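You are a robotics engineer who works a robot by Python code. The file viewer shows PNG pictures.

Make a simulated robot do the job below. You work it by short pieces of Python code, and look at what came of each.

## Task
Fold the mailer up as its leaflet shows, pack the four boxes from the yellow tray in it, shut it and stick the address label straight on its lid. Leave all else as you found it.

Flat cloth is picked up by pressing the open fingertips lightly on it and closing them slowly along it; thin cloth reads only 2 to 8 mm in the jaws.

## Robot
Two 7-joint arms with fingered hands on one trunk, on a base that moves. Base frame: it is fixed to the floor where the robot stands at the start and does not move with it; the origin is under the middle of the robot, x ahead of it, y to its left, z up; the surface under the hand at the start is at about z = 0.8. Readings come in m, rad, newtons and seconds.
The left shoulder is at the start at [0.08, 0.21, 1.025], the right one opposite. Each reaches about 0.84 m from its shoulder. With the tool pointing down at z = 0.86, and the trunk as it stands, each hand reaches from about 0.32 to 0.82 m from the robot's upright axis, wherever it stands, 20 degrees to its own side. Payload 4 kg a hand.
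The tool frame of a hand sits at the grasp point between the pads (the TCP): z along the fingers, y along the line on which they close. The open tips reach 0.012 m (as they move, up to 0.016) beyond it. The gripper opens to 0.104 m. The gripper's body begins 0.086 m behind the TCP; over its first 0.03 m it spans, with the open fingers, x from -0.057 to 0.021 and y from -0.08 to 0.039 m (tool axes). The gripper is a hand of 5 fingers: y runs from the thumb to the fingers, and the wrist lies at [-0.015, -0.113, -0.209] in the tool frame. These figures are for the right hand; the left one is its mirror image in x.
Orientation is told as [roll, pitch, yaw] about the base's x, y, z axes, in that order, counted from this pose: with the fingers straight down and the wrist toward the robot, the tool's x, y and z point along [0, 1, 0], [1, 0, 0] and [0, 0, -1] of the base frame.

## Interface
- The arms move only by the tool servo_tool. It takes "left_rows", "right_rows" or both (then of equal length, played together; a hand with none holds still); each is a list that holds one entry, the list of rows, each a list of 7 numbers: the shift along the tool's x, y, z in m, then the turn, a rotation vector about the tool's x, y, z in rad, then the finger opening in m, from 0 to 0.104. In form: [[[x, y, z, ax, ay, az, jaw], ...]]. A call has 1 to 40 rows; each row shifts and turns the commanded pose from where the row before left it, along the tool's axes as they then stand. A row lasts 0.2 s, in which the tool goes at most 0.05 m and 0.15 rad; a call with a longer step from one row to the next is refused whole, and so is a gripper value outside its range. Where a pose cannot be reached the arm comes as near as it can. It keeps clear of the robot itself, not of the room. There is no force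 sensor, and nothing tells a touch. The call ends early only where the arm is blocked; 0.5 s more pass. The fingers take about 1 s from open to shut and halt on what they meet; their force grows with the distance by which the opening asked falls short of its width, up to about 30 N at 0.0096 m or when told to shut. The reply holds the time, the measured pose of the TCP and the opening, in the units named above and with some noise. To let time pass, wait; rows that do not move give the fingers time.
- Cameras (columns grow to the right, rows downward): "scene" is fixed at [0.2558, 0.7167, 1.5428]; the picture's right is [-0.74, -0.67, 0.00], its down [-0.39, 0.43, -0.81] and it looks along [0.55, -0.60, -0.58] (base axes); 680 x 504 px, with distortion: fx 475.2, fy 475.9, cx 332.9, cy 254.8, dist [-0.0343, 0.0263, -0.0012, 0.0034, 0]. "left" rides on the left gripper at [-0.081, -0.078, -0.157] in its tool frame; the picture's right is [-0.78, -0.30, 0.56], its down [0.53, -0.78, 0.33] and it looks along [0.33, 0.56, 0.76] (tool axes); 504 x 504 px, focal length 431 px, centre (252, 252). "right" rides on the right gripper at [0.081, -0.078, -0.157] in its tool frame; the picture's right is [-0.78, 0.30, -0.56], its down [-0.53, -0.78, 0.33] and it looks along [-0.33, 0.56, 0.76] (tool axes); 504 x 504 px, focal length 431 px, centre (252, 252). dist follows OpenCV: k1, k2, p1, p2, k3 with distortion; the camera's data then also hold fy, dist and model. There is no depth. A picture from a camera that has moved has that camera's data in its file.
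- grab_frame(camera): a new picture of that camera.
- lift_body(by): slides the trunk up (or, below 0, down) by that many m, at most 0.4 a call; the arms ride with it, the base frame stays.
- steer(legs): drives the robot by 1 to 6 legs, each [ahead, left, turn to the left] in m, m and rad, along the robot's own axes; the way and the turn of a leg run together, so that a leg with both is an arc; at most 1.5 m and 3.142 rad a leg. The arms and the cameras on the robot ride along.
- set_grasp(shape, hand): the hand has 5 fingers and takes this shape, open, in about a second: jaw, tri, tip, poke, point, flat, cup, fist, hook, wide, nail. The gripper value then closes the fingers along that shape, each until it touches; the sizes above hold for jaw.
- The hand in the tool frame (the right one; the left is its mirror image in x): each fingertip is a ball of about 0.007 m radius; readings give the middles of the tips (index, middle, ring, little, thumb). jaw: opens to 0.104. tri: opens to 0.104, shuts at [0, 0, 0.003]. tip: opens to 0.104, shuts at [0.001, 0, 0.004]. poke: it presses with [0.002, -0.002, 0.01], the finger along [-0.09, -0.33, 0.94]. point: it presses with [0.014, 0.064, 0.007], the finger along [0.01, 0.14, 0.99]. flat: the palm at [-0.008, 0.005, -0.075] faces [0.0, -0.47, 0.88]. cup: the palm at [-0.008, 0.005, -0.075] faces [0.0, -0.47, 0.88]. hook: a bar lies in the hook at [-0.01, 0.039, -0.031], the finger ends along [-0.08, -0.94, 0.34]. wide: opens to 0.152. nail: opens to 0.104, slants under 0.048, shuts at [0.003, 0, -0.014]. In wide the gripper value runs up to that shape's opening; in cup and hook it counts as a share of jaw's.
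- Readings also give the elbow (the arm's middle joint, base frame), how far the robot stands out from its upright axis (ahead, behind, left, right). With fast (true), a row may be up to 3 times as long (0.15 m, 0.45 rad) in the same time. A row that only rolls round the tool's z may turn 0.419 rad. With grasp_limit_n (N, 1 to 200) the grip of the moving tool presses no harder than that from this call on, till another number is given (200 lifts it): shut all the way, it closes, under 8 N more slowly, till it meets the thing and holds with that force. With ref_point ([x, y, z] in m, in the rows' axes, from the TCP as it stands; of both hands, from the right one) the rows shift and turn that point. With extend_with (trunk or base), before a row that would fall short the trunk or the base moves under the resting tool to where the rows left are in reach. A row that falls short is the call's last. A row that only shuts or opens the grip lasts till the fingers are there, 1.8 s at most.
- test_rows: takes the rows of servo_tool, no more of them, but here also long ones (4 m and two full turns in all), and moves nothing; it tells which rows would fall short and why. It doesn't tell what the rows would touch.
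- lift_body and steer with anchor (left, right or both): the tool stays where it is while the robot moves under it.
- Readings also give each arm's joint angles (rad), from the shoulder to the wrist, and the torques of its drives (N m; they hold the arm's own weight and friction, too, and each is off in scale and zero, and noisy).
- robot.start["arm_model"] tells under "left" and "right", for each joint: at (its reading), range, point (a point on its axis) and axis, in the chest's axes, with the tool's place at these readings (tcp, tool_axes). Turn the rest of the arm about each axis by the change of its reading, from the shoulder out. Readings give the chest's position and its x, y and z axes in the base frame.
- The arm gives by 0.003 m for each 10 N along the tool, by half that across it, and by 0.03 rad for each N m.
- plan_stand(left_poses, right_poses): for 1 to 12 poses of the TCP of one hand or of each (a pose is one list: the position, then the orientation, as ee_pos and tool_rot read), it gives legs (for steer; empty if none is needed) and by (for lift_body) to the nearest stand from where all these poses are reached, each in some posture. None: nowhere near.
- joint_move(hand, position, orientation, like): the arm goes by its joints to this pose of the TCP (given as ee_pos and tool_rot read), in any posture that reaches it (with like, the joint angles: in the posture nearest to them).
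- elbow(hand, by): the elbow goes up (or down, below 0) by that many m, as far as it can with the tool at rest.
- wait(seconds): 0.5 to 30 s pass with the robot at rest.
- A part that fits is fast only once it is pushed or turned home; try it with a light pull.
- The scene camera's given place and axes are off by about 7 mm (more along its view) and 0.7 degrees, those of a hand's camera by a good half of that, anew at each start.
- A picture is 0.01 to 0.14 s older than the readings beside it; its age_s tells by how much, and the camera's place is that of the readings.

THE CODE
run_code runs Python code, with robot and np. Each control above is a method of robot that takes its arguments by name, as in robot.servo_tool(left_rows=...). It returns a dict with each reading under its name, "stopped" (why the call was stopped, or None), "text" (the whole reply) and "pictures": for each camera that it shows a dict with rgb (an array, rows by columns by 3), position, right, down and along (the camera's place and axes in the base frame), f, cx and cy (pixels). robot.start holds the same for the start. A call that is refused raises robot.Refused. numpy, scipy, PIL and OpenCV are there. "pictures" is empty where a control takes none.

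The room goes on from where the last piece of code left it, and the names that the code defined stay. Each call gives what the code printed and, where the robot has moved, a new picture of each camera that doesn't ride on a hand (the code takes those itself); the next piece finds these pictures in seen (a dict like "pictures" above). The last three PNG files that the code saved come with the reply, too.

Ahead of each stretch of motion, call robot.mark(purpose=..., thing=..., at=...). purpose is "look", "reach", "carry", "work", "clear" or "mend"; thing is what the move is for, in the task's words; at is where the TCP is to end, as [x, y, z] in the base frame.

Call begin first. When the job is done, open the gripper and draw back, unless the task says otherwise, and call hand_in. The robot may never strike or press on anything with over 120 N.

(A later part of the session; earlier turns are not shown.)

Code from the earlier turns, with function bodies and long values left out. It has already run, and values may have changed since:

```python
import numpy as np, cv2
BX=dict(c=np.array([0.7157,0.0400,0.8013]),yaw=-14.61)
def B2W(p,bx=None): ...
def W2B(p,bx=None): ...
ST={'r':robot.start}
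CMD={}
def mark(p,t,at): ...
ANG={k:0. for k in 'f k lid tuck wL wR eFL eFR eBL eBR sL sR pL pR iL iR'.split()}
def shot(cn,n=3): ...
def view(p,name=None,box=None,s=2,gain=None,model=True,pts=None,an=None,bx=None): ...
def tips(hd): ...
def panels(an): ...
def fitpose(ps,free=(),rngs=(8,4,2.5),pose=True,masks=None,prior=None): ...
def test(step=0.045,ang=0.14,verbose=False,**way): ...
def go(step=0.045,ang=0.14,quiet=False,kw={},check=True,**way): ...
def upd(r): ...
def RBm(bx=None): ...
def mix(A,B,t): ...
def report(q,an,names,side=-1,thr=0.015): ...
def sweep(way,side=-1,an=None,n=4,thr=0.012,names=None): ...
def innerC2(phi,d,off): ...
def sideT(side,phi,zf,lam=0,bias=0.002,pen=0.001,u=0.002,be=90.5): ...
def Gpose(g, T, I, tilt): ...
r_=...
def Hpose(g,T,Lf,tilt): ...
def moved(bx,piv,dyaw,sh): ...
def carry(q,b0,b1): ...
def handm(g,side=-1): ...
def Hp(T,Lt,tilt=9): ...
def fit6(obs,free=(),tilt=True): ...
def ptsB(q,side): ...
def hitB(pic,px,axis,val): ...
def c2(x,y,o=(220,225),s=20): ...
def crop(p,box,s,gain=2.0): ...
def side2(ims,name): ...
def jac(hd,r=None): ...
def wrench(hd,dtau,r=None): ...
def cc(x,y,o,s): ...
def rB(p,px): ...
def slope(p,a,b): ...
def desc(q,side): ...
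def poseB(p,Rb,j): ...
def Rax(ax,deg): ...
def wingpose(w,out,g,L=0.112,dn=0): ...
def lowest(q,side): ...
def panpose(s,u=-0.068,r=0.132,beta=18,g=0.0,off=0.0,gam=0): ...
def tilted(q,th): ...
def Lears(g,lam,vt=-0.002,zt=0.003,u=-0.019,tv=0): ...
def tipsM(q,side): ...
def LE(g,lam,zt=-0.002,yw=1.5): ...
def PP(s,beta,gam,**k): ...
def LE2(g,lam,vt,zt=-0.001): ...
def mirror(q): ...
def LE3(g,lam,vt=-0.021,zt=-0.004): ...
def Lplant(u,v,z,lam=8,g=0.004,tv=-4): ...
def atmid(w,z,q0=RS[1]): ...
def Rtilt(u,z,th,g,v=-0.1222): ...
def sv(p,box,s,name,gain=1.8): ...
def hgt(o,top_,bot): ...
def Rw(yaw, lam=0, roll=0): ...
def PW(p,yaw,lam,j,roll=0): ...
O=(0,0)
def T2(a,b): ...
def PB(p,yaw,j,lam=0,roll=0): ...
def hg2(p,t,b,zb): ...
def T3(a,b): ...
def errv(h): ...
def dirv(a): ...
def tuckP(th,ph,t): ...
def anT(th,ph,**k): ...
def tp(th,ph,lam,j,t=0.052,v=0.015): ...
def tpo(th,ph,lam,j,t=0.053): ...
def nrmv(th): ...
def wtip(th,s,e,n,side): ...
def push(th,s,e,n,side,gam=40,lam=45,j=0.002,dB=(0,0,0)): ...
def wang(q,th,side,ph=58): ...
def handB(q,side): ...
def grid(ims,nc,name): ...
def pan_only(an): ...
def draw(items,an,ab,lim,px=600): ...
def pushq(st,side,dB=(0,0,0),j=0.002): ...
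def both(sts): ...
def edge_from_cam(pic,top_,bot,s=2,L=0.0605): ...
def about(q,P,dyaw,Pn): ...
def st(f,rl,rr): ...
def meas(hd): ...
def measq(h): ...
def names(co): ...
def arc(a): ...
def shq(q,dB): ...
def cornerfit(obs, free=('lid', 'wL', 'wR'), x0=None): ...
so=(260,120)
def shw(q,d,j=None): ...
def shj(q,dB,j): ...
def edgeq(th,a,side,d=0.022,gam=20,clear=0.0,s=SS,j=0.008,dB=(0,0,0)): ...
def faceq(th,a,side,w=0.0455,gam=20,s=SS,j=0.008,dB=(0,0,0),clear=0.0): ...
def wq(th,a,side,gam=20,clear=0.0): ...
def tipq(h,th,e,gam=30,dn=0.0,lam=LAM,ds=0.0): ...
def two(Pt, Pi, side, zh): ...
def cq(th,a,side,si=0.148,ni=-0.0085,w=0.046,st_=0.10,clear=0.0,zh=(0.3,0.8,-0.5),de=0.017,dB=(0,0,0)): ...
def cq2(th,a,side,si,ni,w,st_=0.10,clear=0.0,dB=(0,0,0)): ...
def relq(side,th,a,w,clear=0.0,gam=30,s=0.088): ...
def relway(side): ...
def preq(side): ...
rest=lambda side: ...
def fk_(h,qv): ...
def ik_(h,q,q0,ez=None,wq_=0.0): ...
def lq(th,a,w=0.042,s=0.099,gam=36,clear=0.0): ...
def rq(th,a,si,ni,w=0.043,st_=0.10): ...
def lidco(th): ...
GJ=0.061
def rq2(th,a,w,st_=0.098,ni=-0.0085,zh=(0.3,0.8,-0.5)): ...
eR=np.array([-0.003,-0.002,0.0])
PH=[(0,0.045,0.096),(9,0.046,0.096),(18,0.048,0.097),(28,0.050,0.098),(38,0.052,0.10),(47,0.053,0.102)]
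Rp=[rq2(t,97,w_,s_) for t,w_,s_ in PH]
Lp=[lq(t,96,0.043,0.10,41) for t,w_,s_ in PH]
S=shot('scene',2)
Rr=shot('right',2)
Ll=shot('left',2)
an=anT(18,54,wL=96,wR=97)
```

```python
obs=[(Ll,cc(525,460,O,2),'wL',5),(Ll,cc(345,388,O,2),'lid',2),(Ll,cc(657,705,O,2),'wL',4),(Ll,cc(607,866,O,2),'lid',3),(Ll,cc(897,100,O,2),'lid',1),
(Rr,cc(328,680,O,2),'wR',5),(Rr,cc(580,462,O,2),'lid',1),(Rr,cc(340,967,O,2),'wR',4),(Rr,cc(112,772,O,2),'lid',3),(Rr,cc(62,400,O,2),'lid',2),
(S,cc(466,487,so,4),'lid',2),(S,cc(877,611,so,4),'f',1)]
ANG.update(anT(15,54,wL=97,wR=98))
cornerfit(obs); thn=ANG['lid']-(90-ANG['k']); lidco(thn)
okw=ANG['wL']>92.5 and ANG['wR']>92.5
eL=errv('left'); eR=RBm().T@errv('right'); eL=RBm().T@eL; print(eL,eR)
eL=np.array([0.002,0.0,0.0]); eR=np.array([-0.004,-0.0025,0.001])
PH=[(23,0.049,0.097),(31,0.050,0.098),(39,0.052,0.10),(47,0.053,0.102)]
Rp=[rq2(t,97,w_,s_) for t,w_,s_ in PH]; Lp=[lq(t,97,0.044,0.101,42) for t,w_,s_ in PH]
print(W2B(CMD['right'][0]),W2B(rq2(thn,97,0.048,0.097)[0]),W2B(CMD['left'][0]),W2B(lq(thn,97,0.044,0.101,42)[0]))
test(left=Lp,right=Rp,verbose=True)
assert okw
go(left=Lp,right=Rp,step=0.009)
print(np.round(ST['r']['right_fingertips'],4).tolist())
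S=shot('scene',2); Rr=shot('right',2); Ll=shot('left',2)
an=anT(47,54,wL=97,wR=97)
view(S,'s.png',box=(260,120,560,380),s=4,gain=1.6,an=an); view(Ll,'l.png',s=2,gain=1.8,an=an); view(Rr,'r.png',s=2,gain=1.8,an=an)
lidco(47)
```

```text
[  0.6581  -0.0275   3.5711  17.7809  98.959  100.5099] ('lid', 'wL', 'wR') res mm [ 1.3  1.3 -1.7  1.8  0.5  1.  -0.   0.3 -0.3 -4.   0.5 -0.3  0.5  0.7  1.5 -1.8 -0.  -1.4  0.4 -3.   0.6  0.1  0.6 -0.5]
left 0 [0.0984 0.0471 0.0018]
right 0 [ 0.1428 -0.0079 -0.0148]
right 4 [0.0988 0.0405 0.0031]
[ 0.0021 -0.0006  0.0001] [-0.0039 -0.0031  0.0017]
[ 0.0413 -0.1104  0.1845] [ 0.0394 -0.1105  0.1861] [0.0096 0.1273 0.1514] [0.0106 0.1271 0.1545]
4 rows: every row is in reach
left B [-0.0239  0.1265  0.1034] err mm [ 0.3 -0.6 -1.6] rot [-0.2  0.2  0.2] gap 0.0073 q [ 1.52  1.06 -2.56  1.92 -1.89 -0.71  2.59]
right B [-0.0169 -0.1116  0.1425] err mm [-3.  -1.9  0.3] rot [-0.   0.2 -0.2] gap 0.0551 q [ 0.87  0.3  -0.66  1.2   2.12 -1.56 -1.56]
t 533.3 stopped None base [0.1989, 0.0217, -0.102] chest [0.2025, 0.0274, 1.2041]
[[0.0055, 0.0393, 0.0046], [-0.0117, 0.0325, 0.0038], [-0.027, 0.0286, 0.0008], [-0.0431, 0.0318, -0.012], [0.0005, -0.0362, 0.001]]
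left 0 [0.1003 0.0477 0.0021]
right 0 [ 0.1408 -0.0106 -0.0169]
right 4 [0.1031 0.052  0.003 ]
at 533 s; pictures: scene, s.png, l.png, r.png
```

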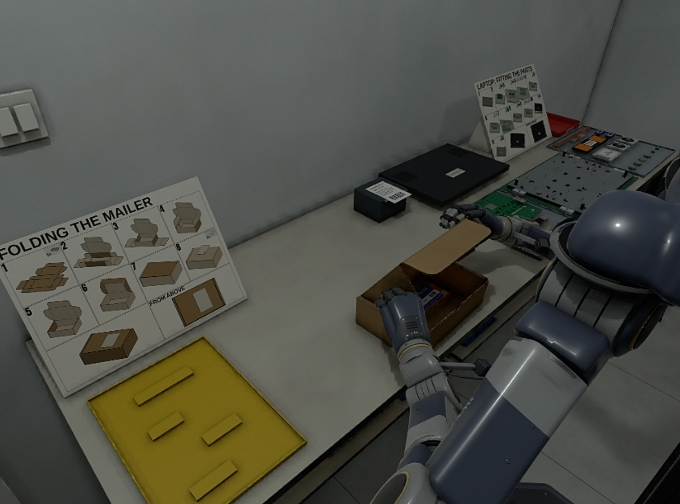

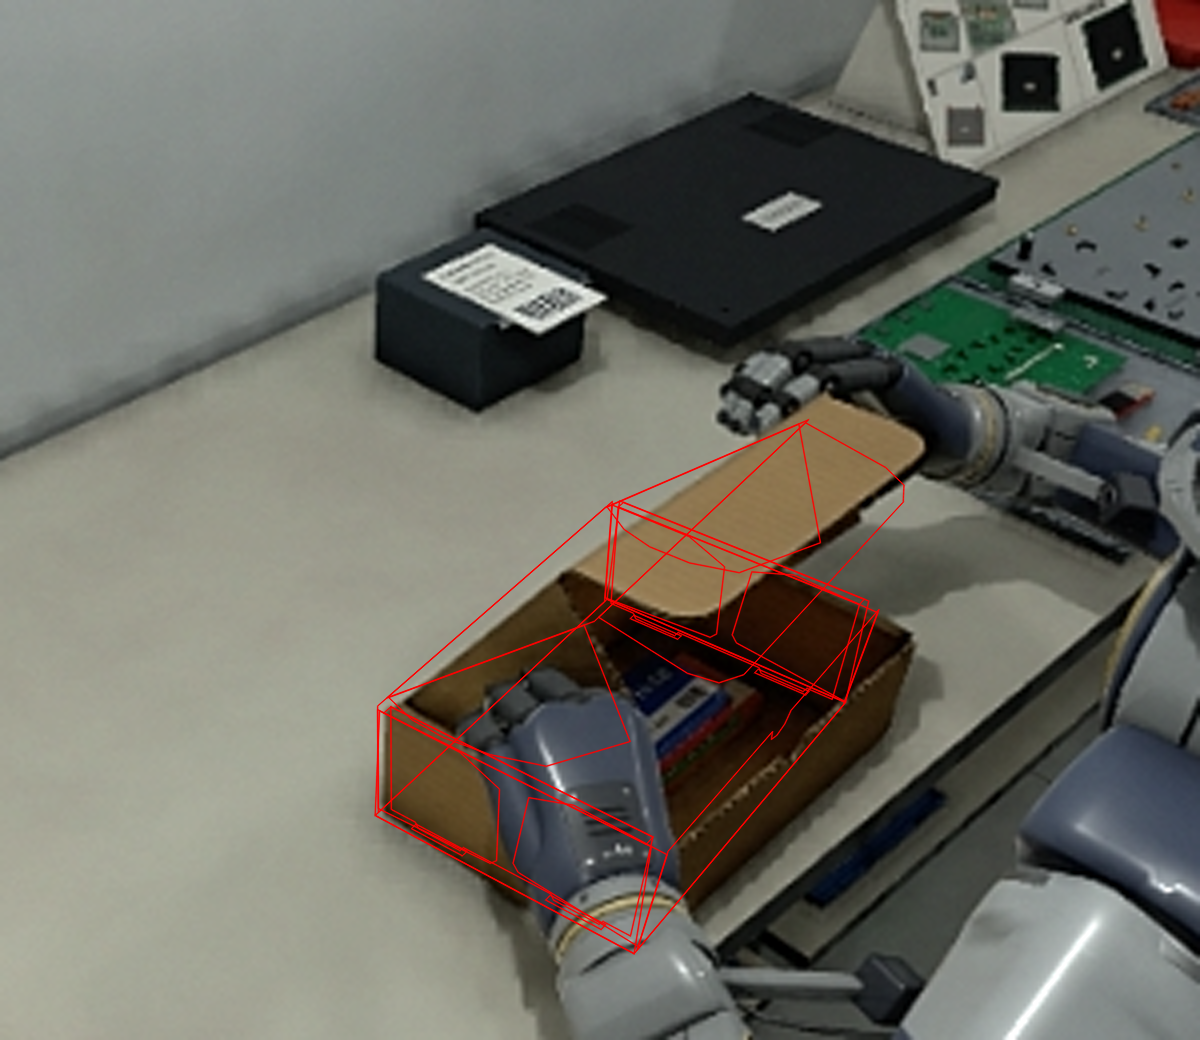

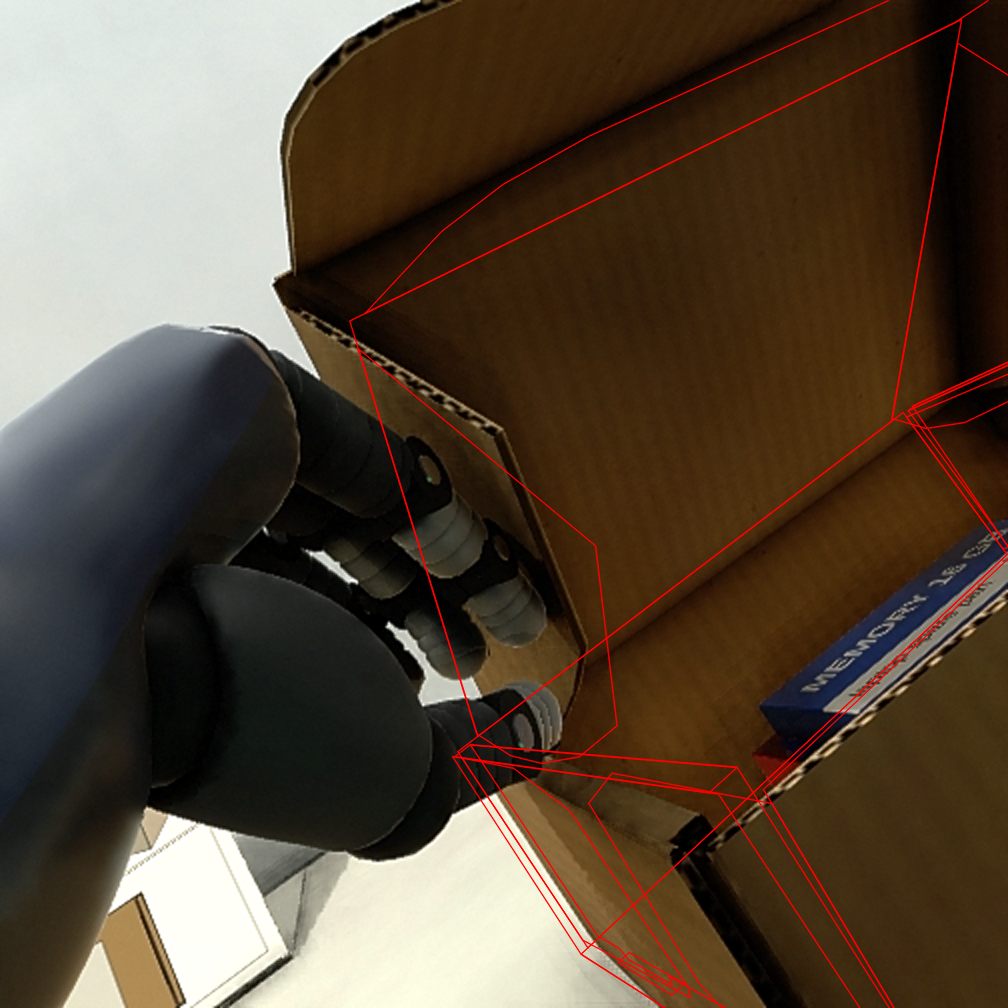

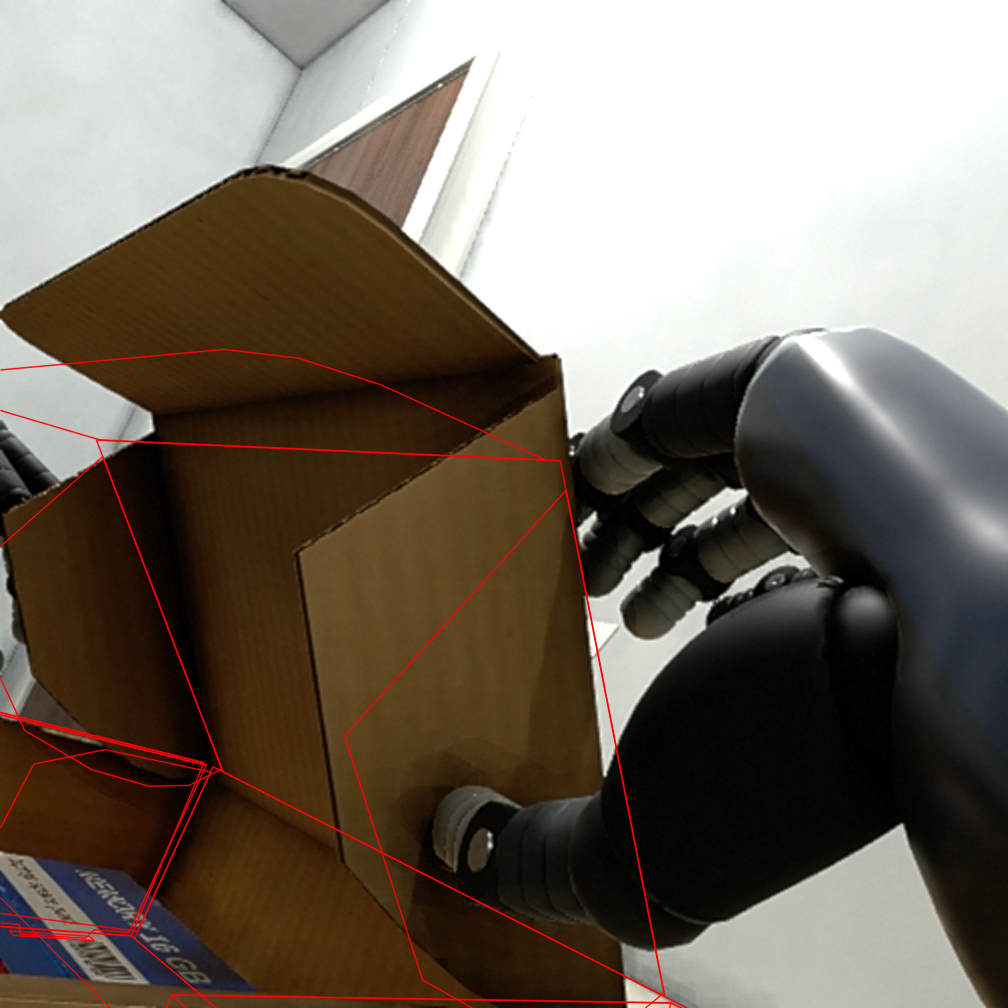

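```python
obs=[(Ll,cc(497,432,O,2),'wL',5),(Ll,cc(275,282,O,2),'lid',2),(Ll,cc(584,652,O,2),'wL',4),(Ll,cc(680,853,O,2),'f',7),
(Rr,cc(297,552,O,2),'wR',5),(Rr,cc(555,357,O,2),'lid',1),(Rr,cc(342,862,O,2),'wR',4),(Rr,cc(210,770,O,2),'lid',3),(Rr,cc(155,415,O,2),'lid',2),(Rr,cc(5,515,O,2),'wL',5),
(S,cc(563,573,so,4),'lid',2),(S,cc(827,393,so,4),'lid',1),(S,cc(913,640,so,4),'f',1),(S,cc(398,705,so,4),'lid',3)]
ANG.update(anT(35,54,wL=97,wR=98))
cornerfit(obs); thn=ANG['lid']-(90-ANG['k']); print(thn); lidco(thn)
fitpose([S,Ll,Rr],free=('lid','tuck','f','wL','wR'),rngs=(5,3)); thn=ANG['lid']-(90-ANG['k']); print(thn); lidco(thn)
view(S,'s.png',box=(300,170,540,380),s=5,gain=1.6); view(Ll,'l.png',s=2,gain=1.8); view(Rr,'r.png',s=2,gain=1.8)
for p in panels(ANG)['base']: 
    w_=B2W(p); print(w_.round(3), round(w_[0]-(0.5347+0.0863*w_[1]),3))
print(np.round(panels(ANG)['wL'],4).tolist())
```

```text
[  0.6391  -0.0228  -2.5464  37.7275 103.3616  94.7213] ('lid', 'wL', 'wR') res mm [ 0.1  0.7 -1.8  1.6 -0.4 -0.6  4.6  1.1  0.   0.2 -1.2  1.   0.4 -0.6  2.3  0.5 -0.8 -0.3  0.4 -0.3 -1.1  0.8 -2.1  0.6  2.1  1.4  1.  -1.6]
35.161067397932946
left 0 [ 0.0844  0.0617 -0.0046]
right 0 [ 0.1229 -0.0057 -0.0125]
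right 4 [0.0719 0.046  0.0089]
fit [112, 86, 142] {'c': array([ 0.6406, -0.024 ,  0.8022]), 'yaw': np.float64(-2.7285964438621177)} {'lid': 38.5, 'tuck': 50.9, 'f': 83.8, 'wL': 98.8, 'wR': 90.3} rms 0.89
35.912539150422326
left 0 [ 0.0863  0.0621 -0.0036]
right 0 [ 0.1235 -0.0063 -0.0137]
right 4 [0.0731 0.046  0.0078]
[ 0.553 -0.146  0.802] 0.031
[ 0.716 -0.154  0.802] 0.195
[0.728 0.098 0.802] 0.185
[0.565 0.106 0.802] 0.021
[[0.0842, 0.1145, 0.0768], [0.0685, 0.1119, 0.0703], [0.0489, 0.1095, 0.0707], [0.022, 0.1068, 0.078], [-0.0081, 0.1044, 0.0928], [-0.0434, 0.1044, 0.1416], [-0.0038, 0.1145, 0.1983]]
at 533 s; pictures: s.png, l.png, r.png
```

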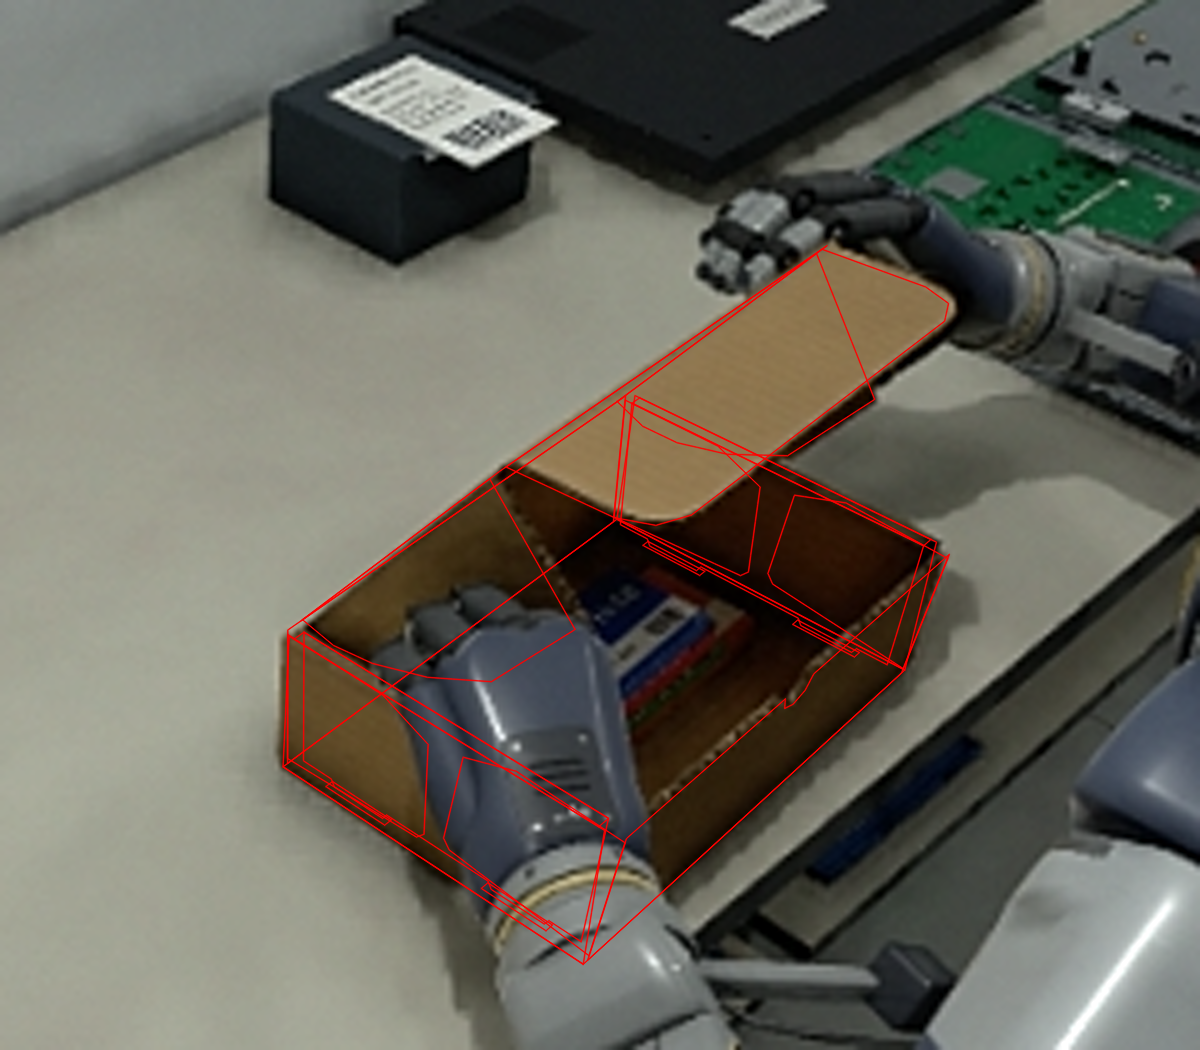

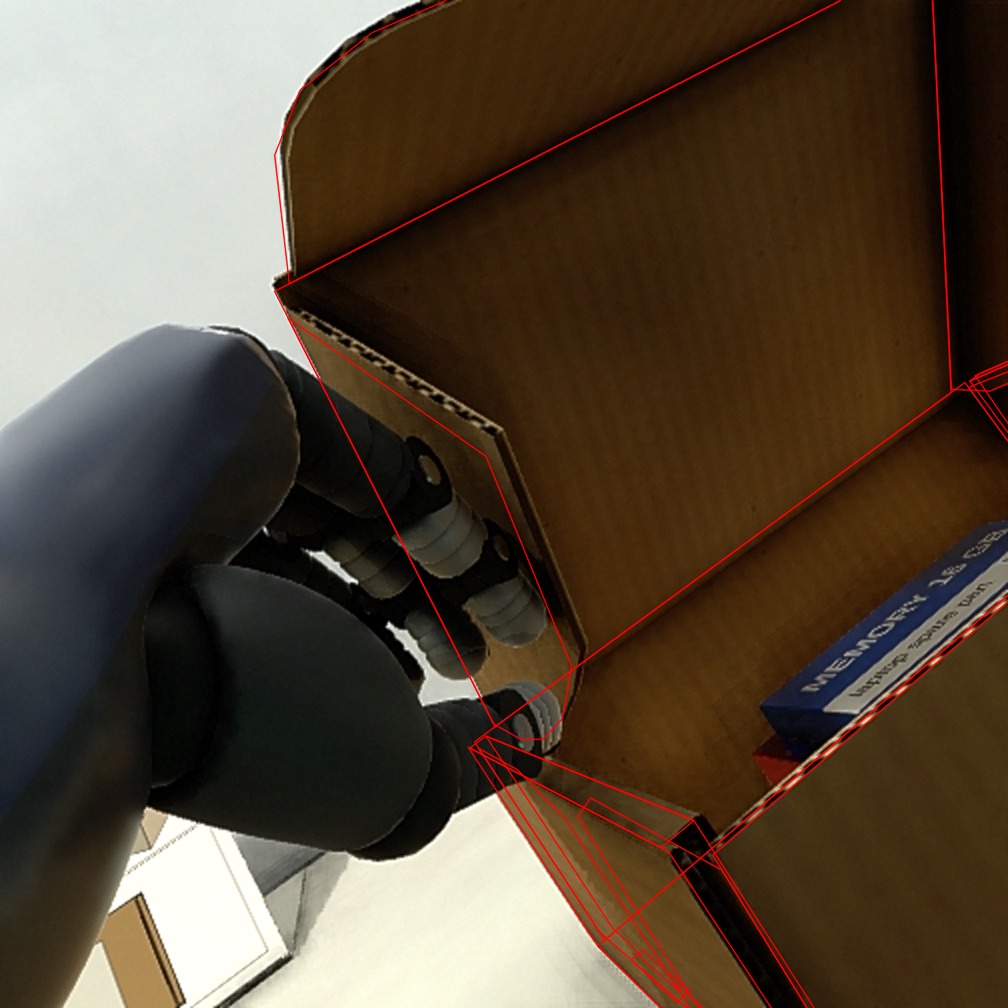

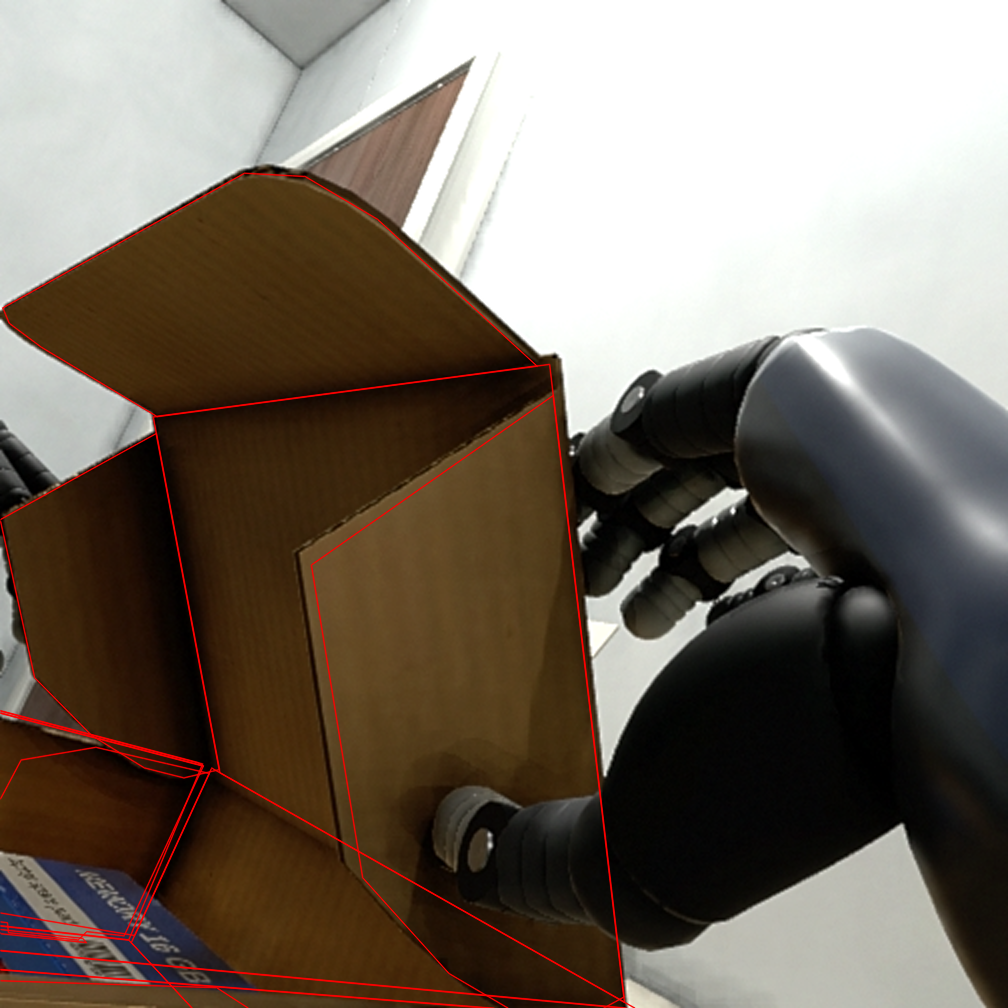

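```python
BX['c']=np.array([0.640,-0.0235,0.8022]); BX['yaw']=-2.65; ANG.update(anT(35.7,52,wL=101,wR=93)); ANG['f']=84.3
GL=0.08
def onrm(al): a=np.radians(al); return np.array([np.cos(a),0,np.sin(a)])   # outer normal of a panel at angle al
def thq(th,ph,t,lam,clear=0.0,v=0.0,yaw=-8,dB=(0,0,0),g=GL):
    P_=tuckP(th,ph,t)+(0.0095+clear)*onrm(th+ph)+np.array([0,v,0])+np.array(dB)
    Rb=Rw(yaw,lam); return poseB(P_-Rb@np.array([0,-g/2-0.008,0.0025]),Rb,g)
TK=[(36,52,0.052,28),(40,66,0.05,28),(46,82,0.048,28),(52,96,0.046,28),(60,99,0.044,24),(68,99,0.04,14)]
for c_ in TK:
    q_=thq(*c_); print(c_,W2B(q_[0]).round(3),report(q_,anT(c_[0],c_[1],wL=88,wR=88),['tuck','lid','f'],1,0.02))
def backq(u=0.0,z=0.05,v=-0.03,tilt=28,g=0.10,yaw=90):
    Rb=Rax((0,1,0),tilt)@Rw(yaw-2.5,0); wall=0.0806+0.0022+z*np.tan(np.radians(90-ANG['k']))
    return poseB(np.array([wall+0.007+0.003+u,v,z+0.003]),Rb,g)
q_=backq(); print(report(q_,ANG,['k','lid','sR','pR','wR'],-1,0.03),{k:v[0,:3].round(4).tolist() for k,v in handB(q_,-1).items() if k in 'imt'})
qL=tuple(CMD['left']); qR=tuple(CMD['right'])
Lout=[shj(qL,(0,0.008,0.002),0.008),shj(qL,(0,0.018,0.005),0.008),shj(qL,(-0.02,0.04,0.06),0.02),PB((-0.05,0.15,0.245),-28,0.05,42),thq(36,52,0.052,30,0.03,v=0.05,yaw=-14),thq(36,52,0.052,28,0.008)]
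sweep([qL]+Lout,1,an=anT(35.7,52,wL=88,wR=88),thr=0.01)
Rb1=[shj(qR,(0.012,-0.012,0.012),0.07),mix(shj(qR,(0.07,-0.03,0.02),0.09),backq(0.03,0.10,-0.12),0.3),backq(0.03,0.09,-0.08),backq(0.012,0.055,-0.035),backq()]
sweep([qR]+Rb1,-1,an=anT(35.7,52,wL=88,wR=88),thr=0.01)
test(left=Lout+[None]*5+[thq(*c_) for c_ in TK],right=[None]*6+Rb1+[None]*6,verbose=True)
```

```text
(36, 52, 0.052, 28) [-0.019 -0.006  0.24 ] t[tuck:0@0]
(40, 66, 0.05, 28) [-0.027 -0.006  0.217] t[tuck:-0@0]
(46, 82, 0.048, 28) [-0.032 -0.006  0.188] t[tuck:-0@0]
(52, 96, 0.046, 28) [-0.031 -0.006  0.164] t[tuck:0@0]
(60, 99, 0.044, 24) [-0.034 -0.006  0.139] t[tuck:1@0 lid:19@5]
(68, 99, 0.04, 14) [-0.034 -0.006  0.112] i[lid:4@0] m[lid:4@0] r[lid:8@0] t[tuck:1@0 lid:6@6 f:18@0]
i[k:-1@0 lid:8@4] m[k:14@0 lid:25@5] t[k:0@0 lid:6@4 wR:29@1] {'i': [0.0901, 0.0272, 0.0511], 'm': [0.1046, 0.0265, 0.0423], 't': [0.0914, -0.0879, 0.0516]}
0 0.25 i[wL:-8@5] m[wL:2@0] t[wL:7@0]
0 0.5 i[wL:-8@4] m[wL:4@0] t[wL:8@0]
0 0.75 i[wL:-7@1] m[wL:6@0] t[wL:9@0]
0 1.0 i[wL:-6@0] m[wL:8@0]
1 0.25 i[wL:-3@0]
1 0.5 i[wL:-1@0]
1 0.75 i[wL:2@0]
1 1.0 i[wL:4@0]
2 0.25 i[wL:9@0]
5 1.0 t[tuck:7@0]
0 0.25 i[lid:5@0 wR:7@3] t[wR:-3@0]
0 0.5 t[wR:0@0]
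0 0.75 t[wR:4@0]
0 1.0 t[wR:7@0]
4 0.25 i[k:8@0] t[k:9@0]
4 0.5 i[k:5@0] t[k:6@0]
4 0.75 i[k:2@0] t[k:3@0 lid:9@3]
4 1.0 i[k:-1@0 lid:8@4] t[k:0@0 lid:6@4]
34 rows: left hand would fall short: row 6, 7, 8, 9, 10, 11 (row 6: the arm would meet the robot's body; short by 0.008 m and 0.017 rad; another posture of the arm reaches the last pose; with extend_with the robot looks for a place from which the rows are in reach)
right hand would fall short: row 24 (row 24: joint 4 at its end (1 is at the shoulder); short by 0.011 m and 0.122 rad; another posture of the arm reaches the last pose; with extend_with the robot looks for a place from which the rows are in reach)
at 533 s; pictures: scene
```

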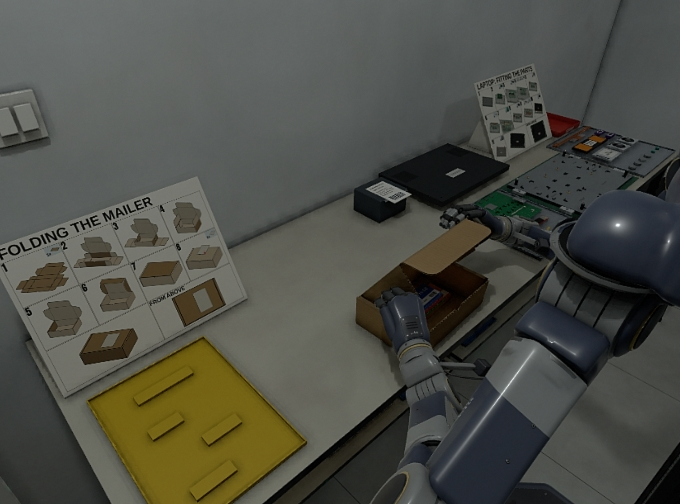

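```python
def backq(u=0.0,z=0.052,v=-0.03,tilt=15,g=0.10,yaw=90): 
    Rb=Rax((0,1,0),tilt)@Rw(yaw-2.0,0); wall=0.0806+0.0022+z*np.tan(np.radians(90-ANG['k']))
    return poseB(np.array([wall+0.007+0.005+u,v,z+0.003]),Rb,g)
Rb1=[shj(qR,(0.012,-0.012,0.012),0.07),mix(shj(qR,(0.07,-0.03,0.02),0.09),backq(0.03,0.10,-0.12),0.35),backq(0.025,0.085,-0.085,8,yaw=82),backq(0.012,0.056,-0.04),backq()]
sweep([qR]+Rb1,-1,an=anT(35.7,52,wL=88,wR=88),thr=0.008)
for yaw_,l0 in [(-30,20),(-40,15),(-45,25),(-20,10)]:
    TK=[(36,52,0.052,l0),(40,66,0.05,l0),(46,82,0.048,l0+3),(52,96,0.046,l0+5),(60,99,0.044,24),(68,99,0.04,14)]
    Lout=[shj(qL,(0,0.008,0.002),0.008),shj(qL,(0,0.018,0.005),0.008),PB((0.0,0.18,0.16),-45,0.02,42),PB((-0.015,0.15,0.245),yaw_-5,0.05,l0+8),thq(36,52,0.052,l0,0.025,v=0.06,yaw=yaw_),thq(36,52,0.052,l0,0.008,v=0.005,yaw=yaw_)]
    print(yaw_,l0)
    test(left=Lout+[None]*5+[thq(*c_,v=0.005,yaw=yaw_) for c_ in TK],right=[None]*6+Rb1+[None]*6,verbose=True)
```

```text
0 0.25 i[lid:5@0 wR:7@3] t[wR:-3@0]
0 0.5 t[wR:0@0]
0 0.75 t[wR:4@0]
0 1.0 t[wR:7@0]
4 0.5 i[k:7@0]
4 0.75 i[k:4@0] t[k:6@0 lid:7@4]
4 1.0 i[k:1@0 lid:5@5] t[k:3@0 lid:4@4]
-30 20
35 rows: every row is in reach
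-40 15
35 rows: left hand would fall short: row 6, 7, 8 (row 6: the arm would meet the robot's body; short by 0.017 m and 0.052 rad; another posture of the arm reaches the last pose; with extend_with the robot looks for a place from which the rows are in reach)
-45 25
35 rows: left hand would fall short: row 6, 7, 8 (row 6: the arm would meet the robot's body; short by 0.024 m and 0.052 rad; another posture of the arm reaches the last pose; with extend_with the robot looks for a place from which the rows are in reach)
-20 10
37 rows: every row is in reach
at 533 s; pictures: scene
```

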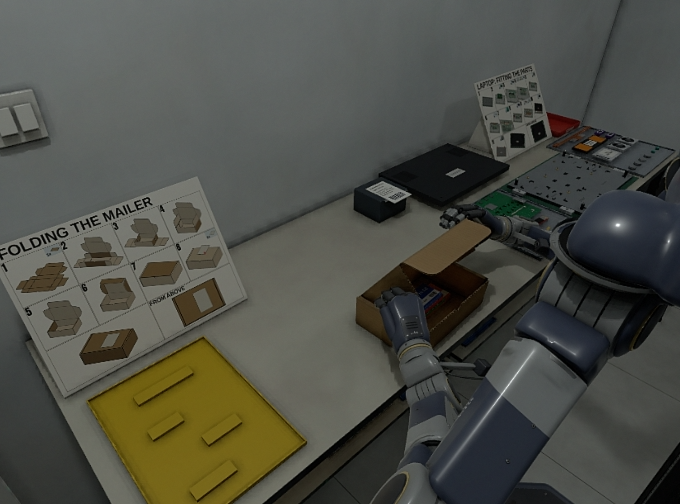

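```python
YW=-22; l0=16
Lout=[shj(qL,(0,0.008,0.002),0.008),shj(qL,(0,0.019,0.005),0.008),PB((0.0,0.185,0.16),-38,0.02,42),PB((-0.015,0.155,0.25),YW-5,0.05,l0+8),thq(36,52,0.052,l0,0.03,v=0.06,yaw=YW),thq(36,52,0.052,l0,0.012,v=0.005,yaw=YW)]
sweep(Lout[1:],1,an=anT(35.7,52,wL=88,wR=88),thr=0.012)
test(left=Lout,verbose=True)
mark('reach','tuck flap of the mailer lid',Lout[-1][0])
go(left=Lout,step=[0.008,0.011,0.04,0.045,0.045,0.03])
S=shot('scene',3); Rr=shot('right',3); Ll=shot('left',3)
ANG.update(anT(35.7,52,wL=88,wR=89))
fitpose([S,Ll,Rr],free=('lid','tuck','wL','wR'),rngs=(8,4,2.5)); thn=ANG['lid']-(90-ANG['k']); print(thn); lidco(thn)
view(S,'s.png',box=(300,170,540,380),s=5,gain=1.6); view(Ll,'l.png',s=2,gain=1.5); view(Rr,'r.png',s=2,gain=1.8)
```

```text
3 1.0 t[tuck:11@0]
12 rows: every row is in reach
left B [-0.0166 -0.012   0.2451] err mm [0.5 0.  2.4] rot [ 0.1 -0.   0.2] gap 0.0801 q [ 0.38  1.73 -1.59  2.15  0.76 -1.41  1.57]
right B [ 0.0135 -0.1164  0.1423] err mm [-2.9 -2.7  0.1] rot [-0.1  0.4 -0.4] gap 0.0551 q [ 0.88  0.29 -0.66  1.21  2.12 -1.56 -1.55]
t 538.7 stopped None base [0.1989, 0.0217, -0.102] chest [0.2044, 0.026, 1.2022]
fit [91, 34, 135] {'c': array([ 0.6381, -0.0228,  0.8022]), 'yaw': np.float64(-3.400724456814306)} {'lid': 37.4, 'tuck': 50.7, 'wL': 84.1, 'wR': 75.5} rms 0.89
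34.83582399865682
left 0 [ 0.1797 -0.0535 -0.0781]
right 0 [ 0.1206 -0.007  -0.0108]
right 4 [0.07   0.0443 0.0093]
at 539 s; pictures: scene, s.png, l.png, r.png
```

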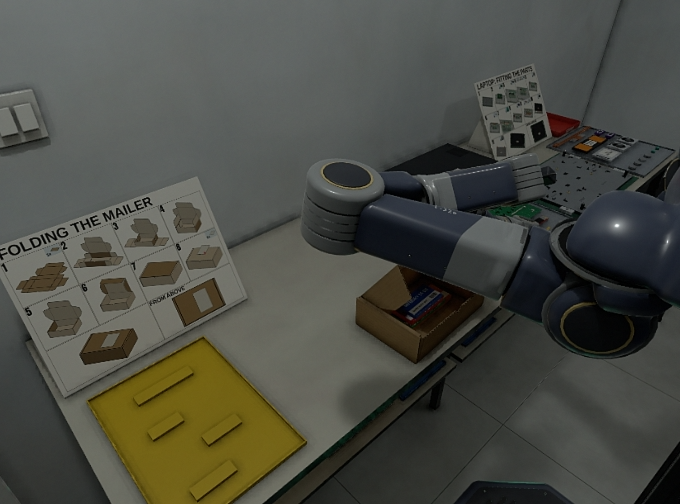

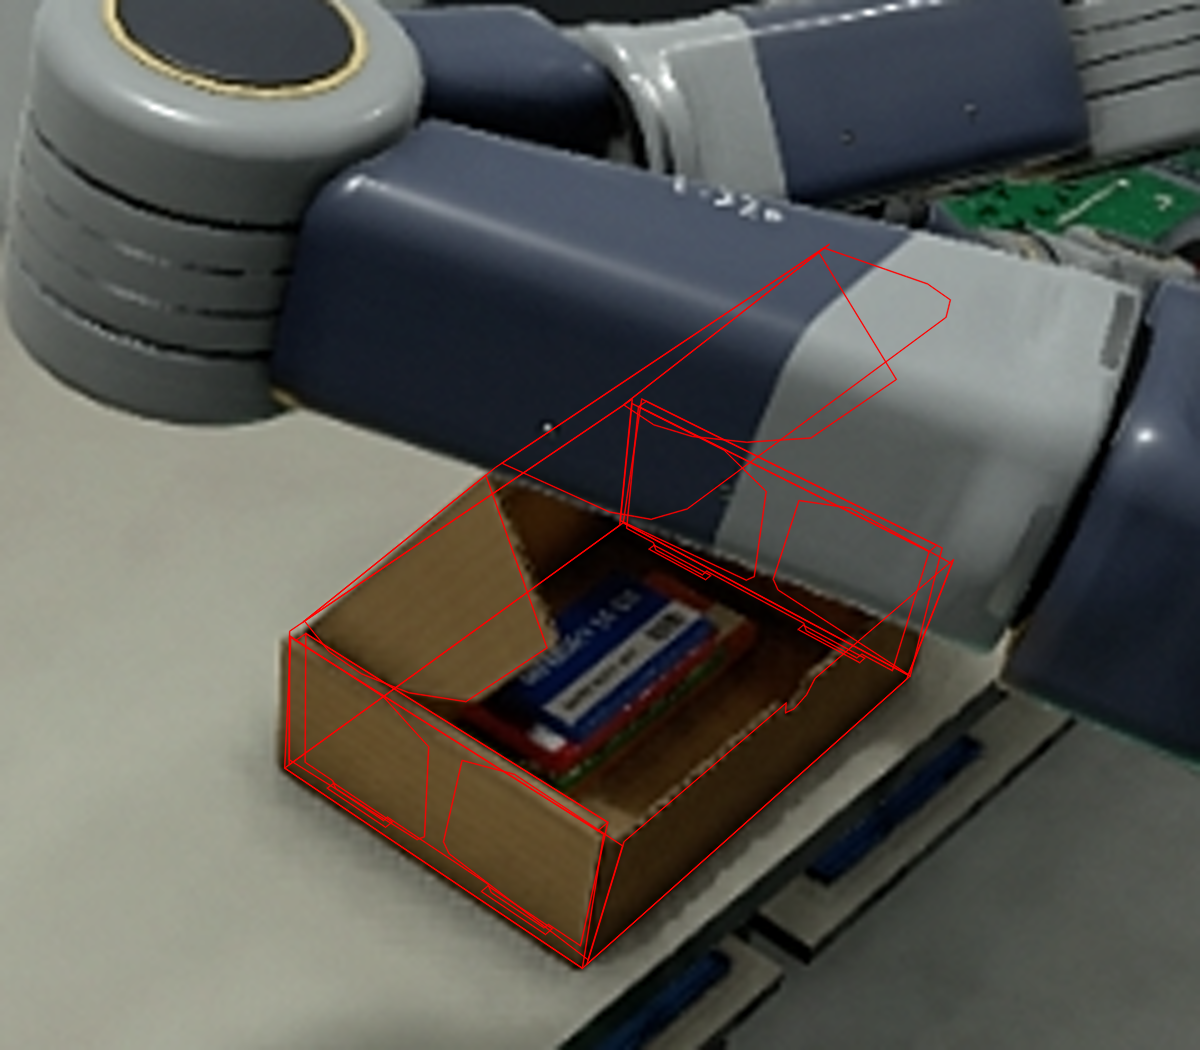

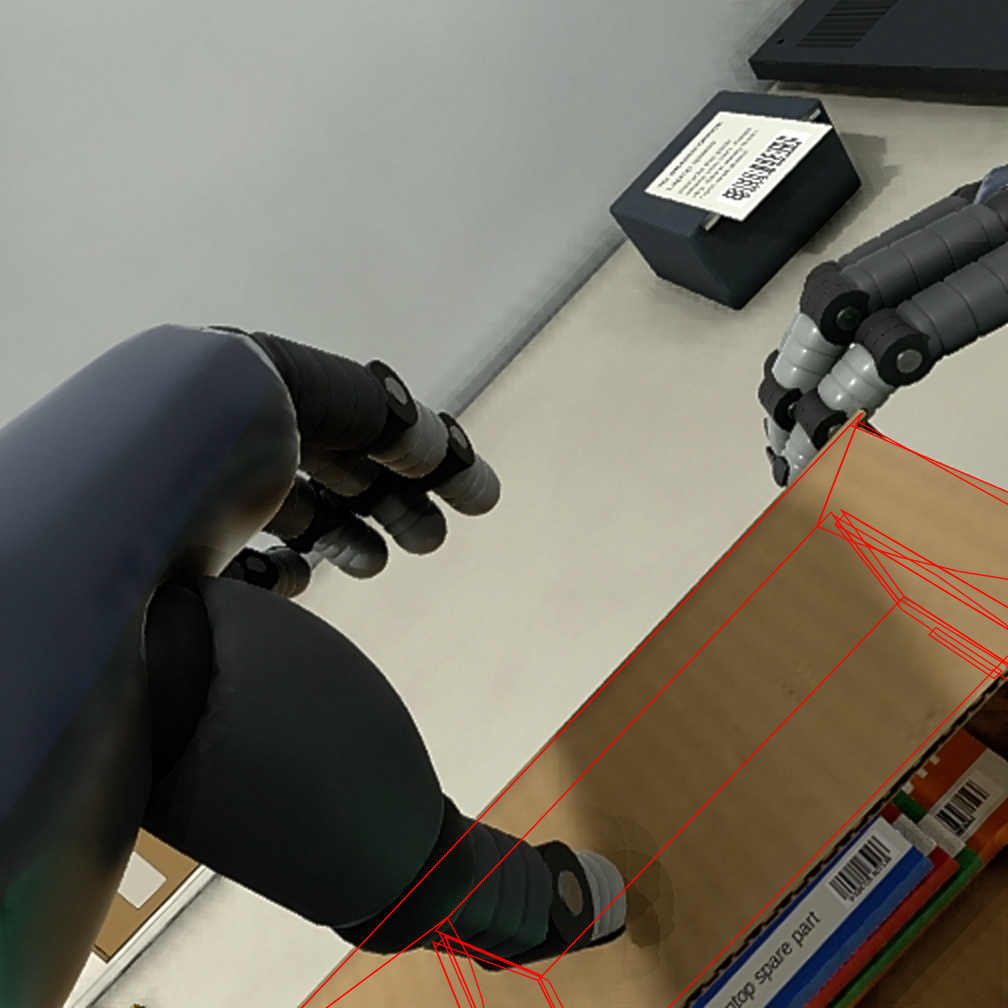

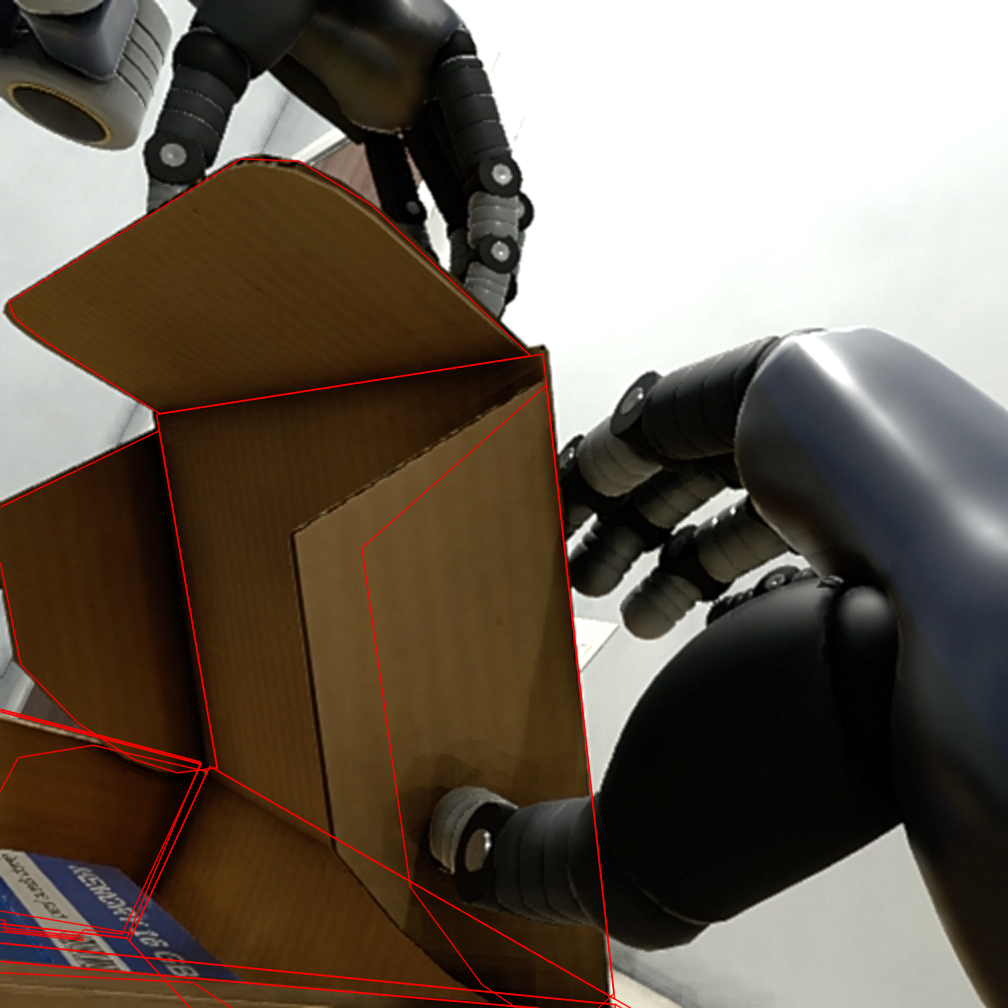

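```python
BX['c']=np.array([0.6385,-0.0228,0.8022]); BX['yaw']=-3.3; ANG.update(anT(35,51,wL=87,wR=89))
eL=np.array([0.0005,0,0.002]); eR=np.array([-0.003,-0.001,0.001])
def thl(th,ph,t,lam): return thq(th,ph,t,lam,v=0.005,yaw=YW,dB=-eL)
qR=tuple(CMD['right'])
def bq(*a,**k): q_=backq(*a,**k); return shj(q_,-eR,q_[2])
Rb1=[shj(qR,(0.010,-0.014,0.012),0.07),mix(shj(qR,(0.07,-0.035,0.02),0.09),bq(0.03,0.10,-0.125),0.35),bq(0.028,0.085,-0.09,8,yaw=82),bq(0.014,0.056,-0.04),bq(0.004)]
sweep([qR]+Rb1,-1,an=anT(38,64,wL=88,wR=88),thr=0.008)
Lw=[thl(35,51,0.052,l0),thl(38,63,0.051,l0)]
test(left=Lw+[None]*5,right=[None]*2+Rb1,verbose=True)
mark('work','shut the lid: tuck flap inside the front wall',thl(68,99,0.04,14)[0])
go(left=Lw+[None]*5,right=[None]*2+Rb1,step=[0.012,0.009,0.015,0.04,0.04,0.03,0.012])
S=shot('scene',3); Rr=shot('right',3); Ll=shot('left',3)
ANG.update(anT(38,63,wL=87,wR=87))
view(S,'s.png',box=(300,170,540,380),s=5,gain=1.6); view(Ll,'l.png',s=2,gain=1.5); view(Rr,'r.png',s=2,gain=1.5)
print([W2B(t).round(4).tolist() for t in tips('right')])
```

```text
0 0.25 t[wR:-2@0]
0 0.5 t[wR:2@0]
0 0.75 t[wR:6@0]
17 rows: every row is in reach
left B [-0.0216 -0.0118  0.2132] err mm [ 1.1  0.3 -0.5] rot [0.  0.  0.3] gap 0.0791 q [ 0.37  1.67 -1.69  2.18  0.65 -1.4   1.63]
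right B [ 0.1025 -0.0306  0.0548] err mm [-1.6 -1.6  0.8] rot [-0.2 -0.1 -0.4] gap 0.1002 q [ 0.18  1.13 -1.08  0.67  1.61 -1.48 -1.14]
t 543.4 stopped None base [0.1989, 0.0217, -0.102] chest [0.2053, 0.026, 1.2013]
[[0.0972, 0.0222, 0.0521], [0.1149, 0.0255, 0.0477], [0.1314, 0.0249, 0.0473], [0.1491, 0.0191, 0.0596], [0.0998, -0.0877, 0.054]]
at 543 s; pictures: scene, s.png, l.png, r.png
```

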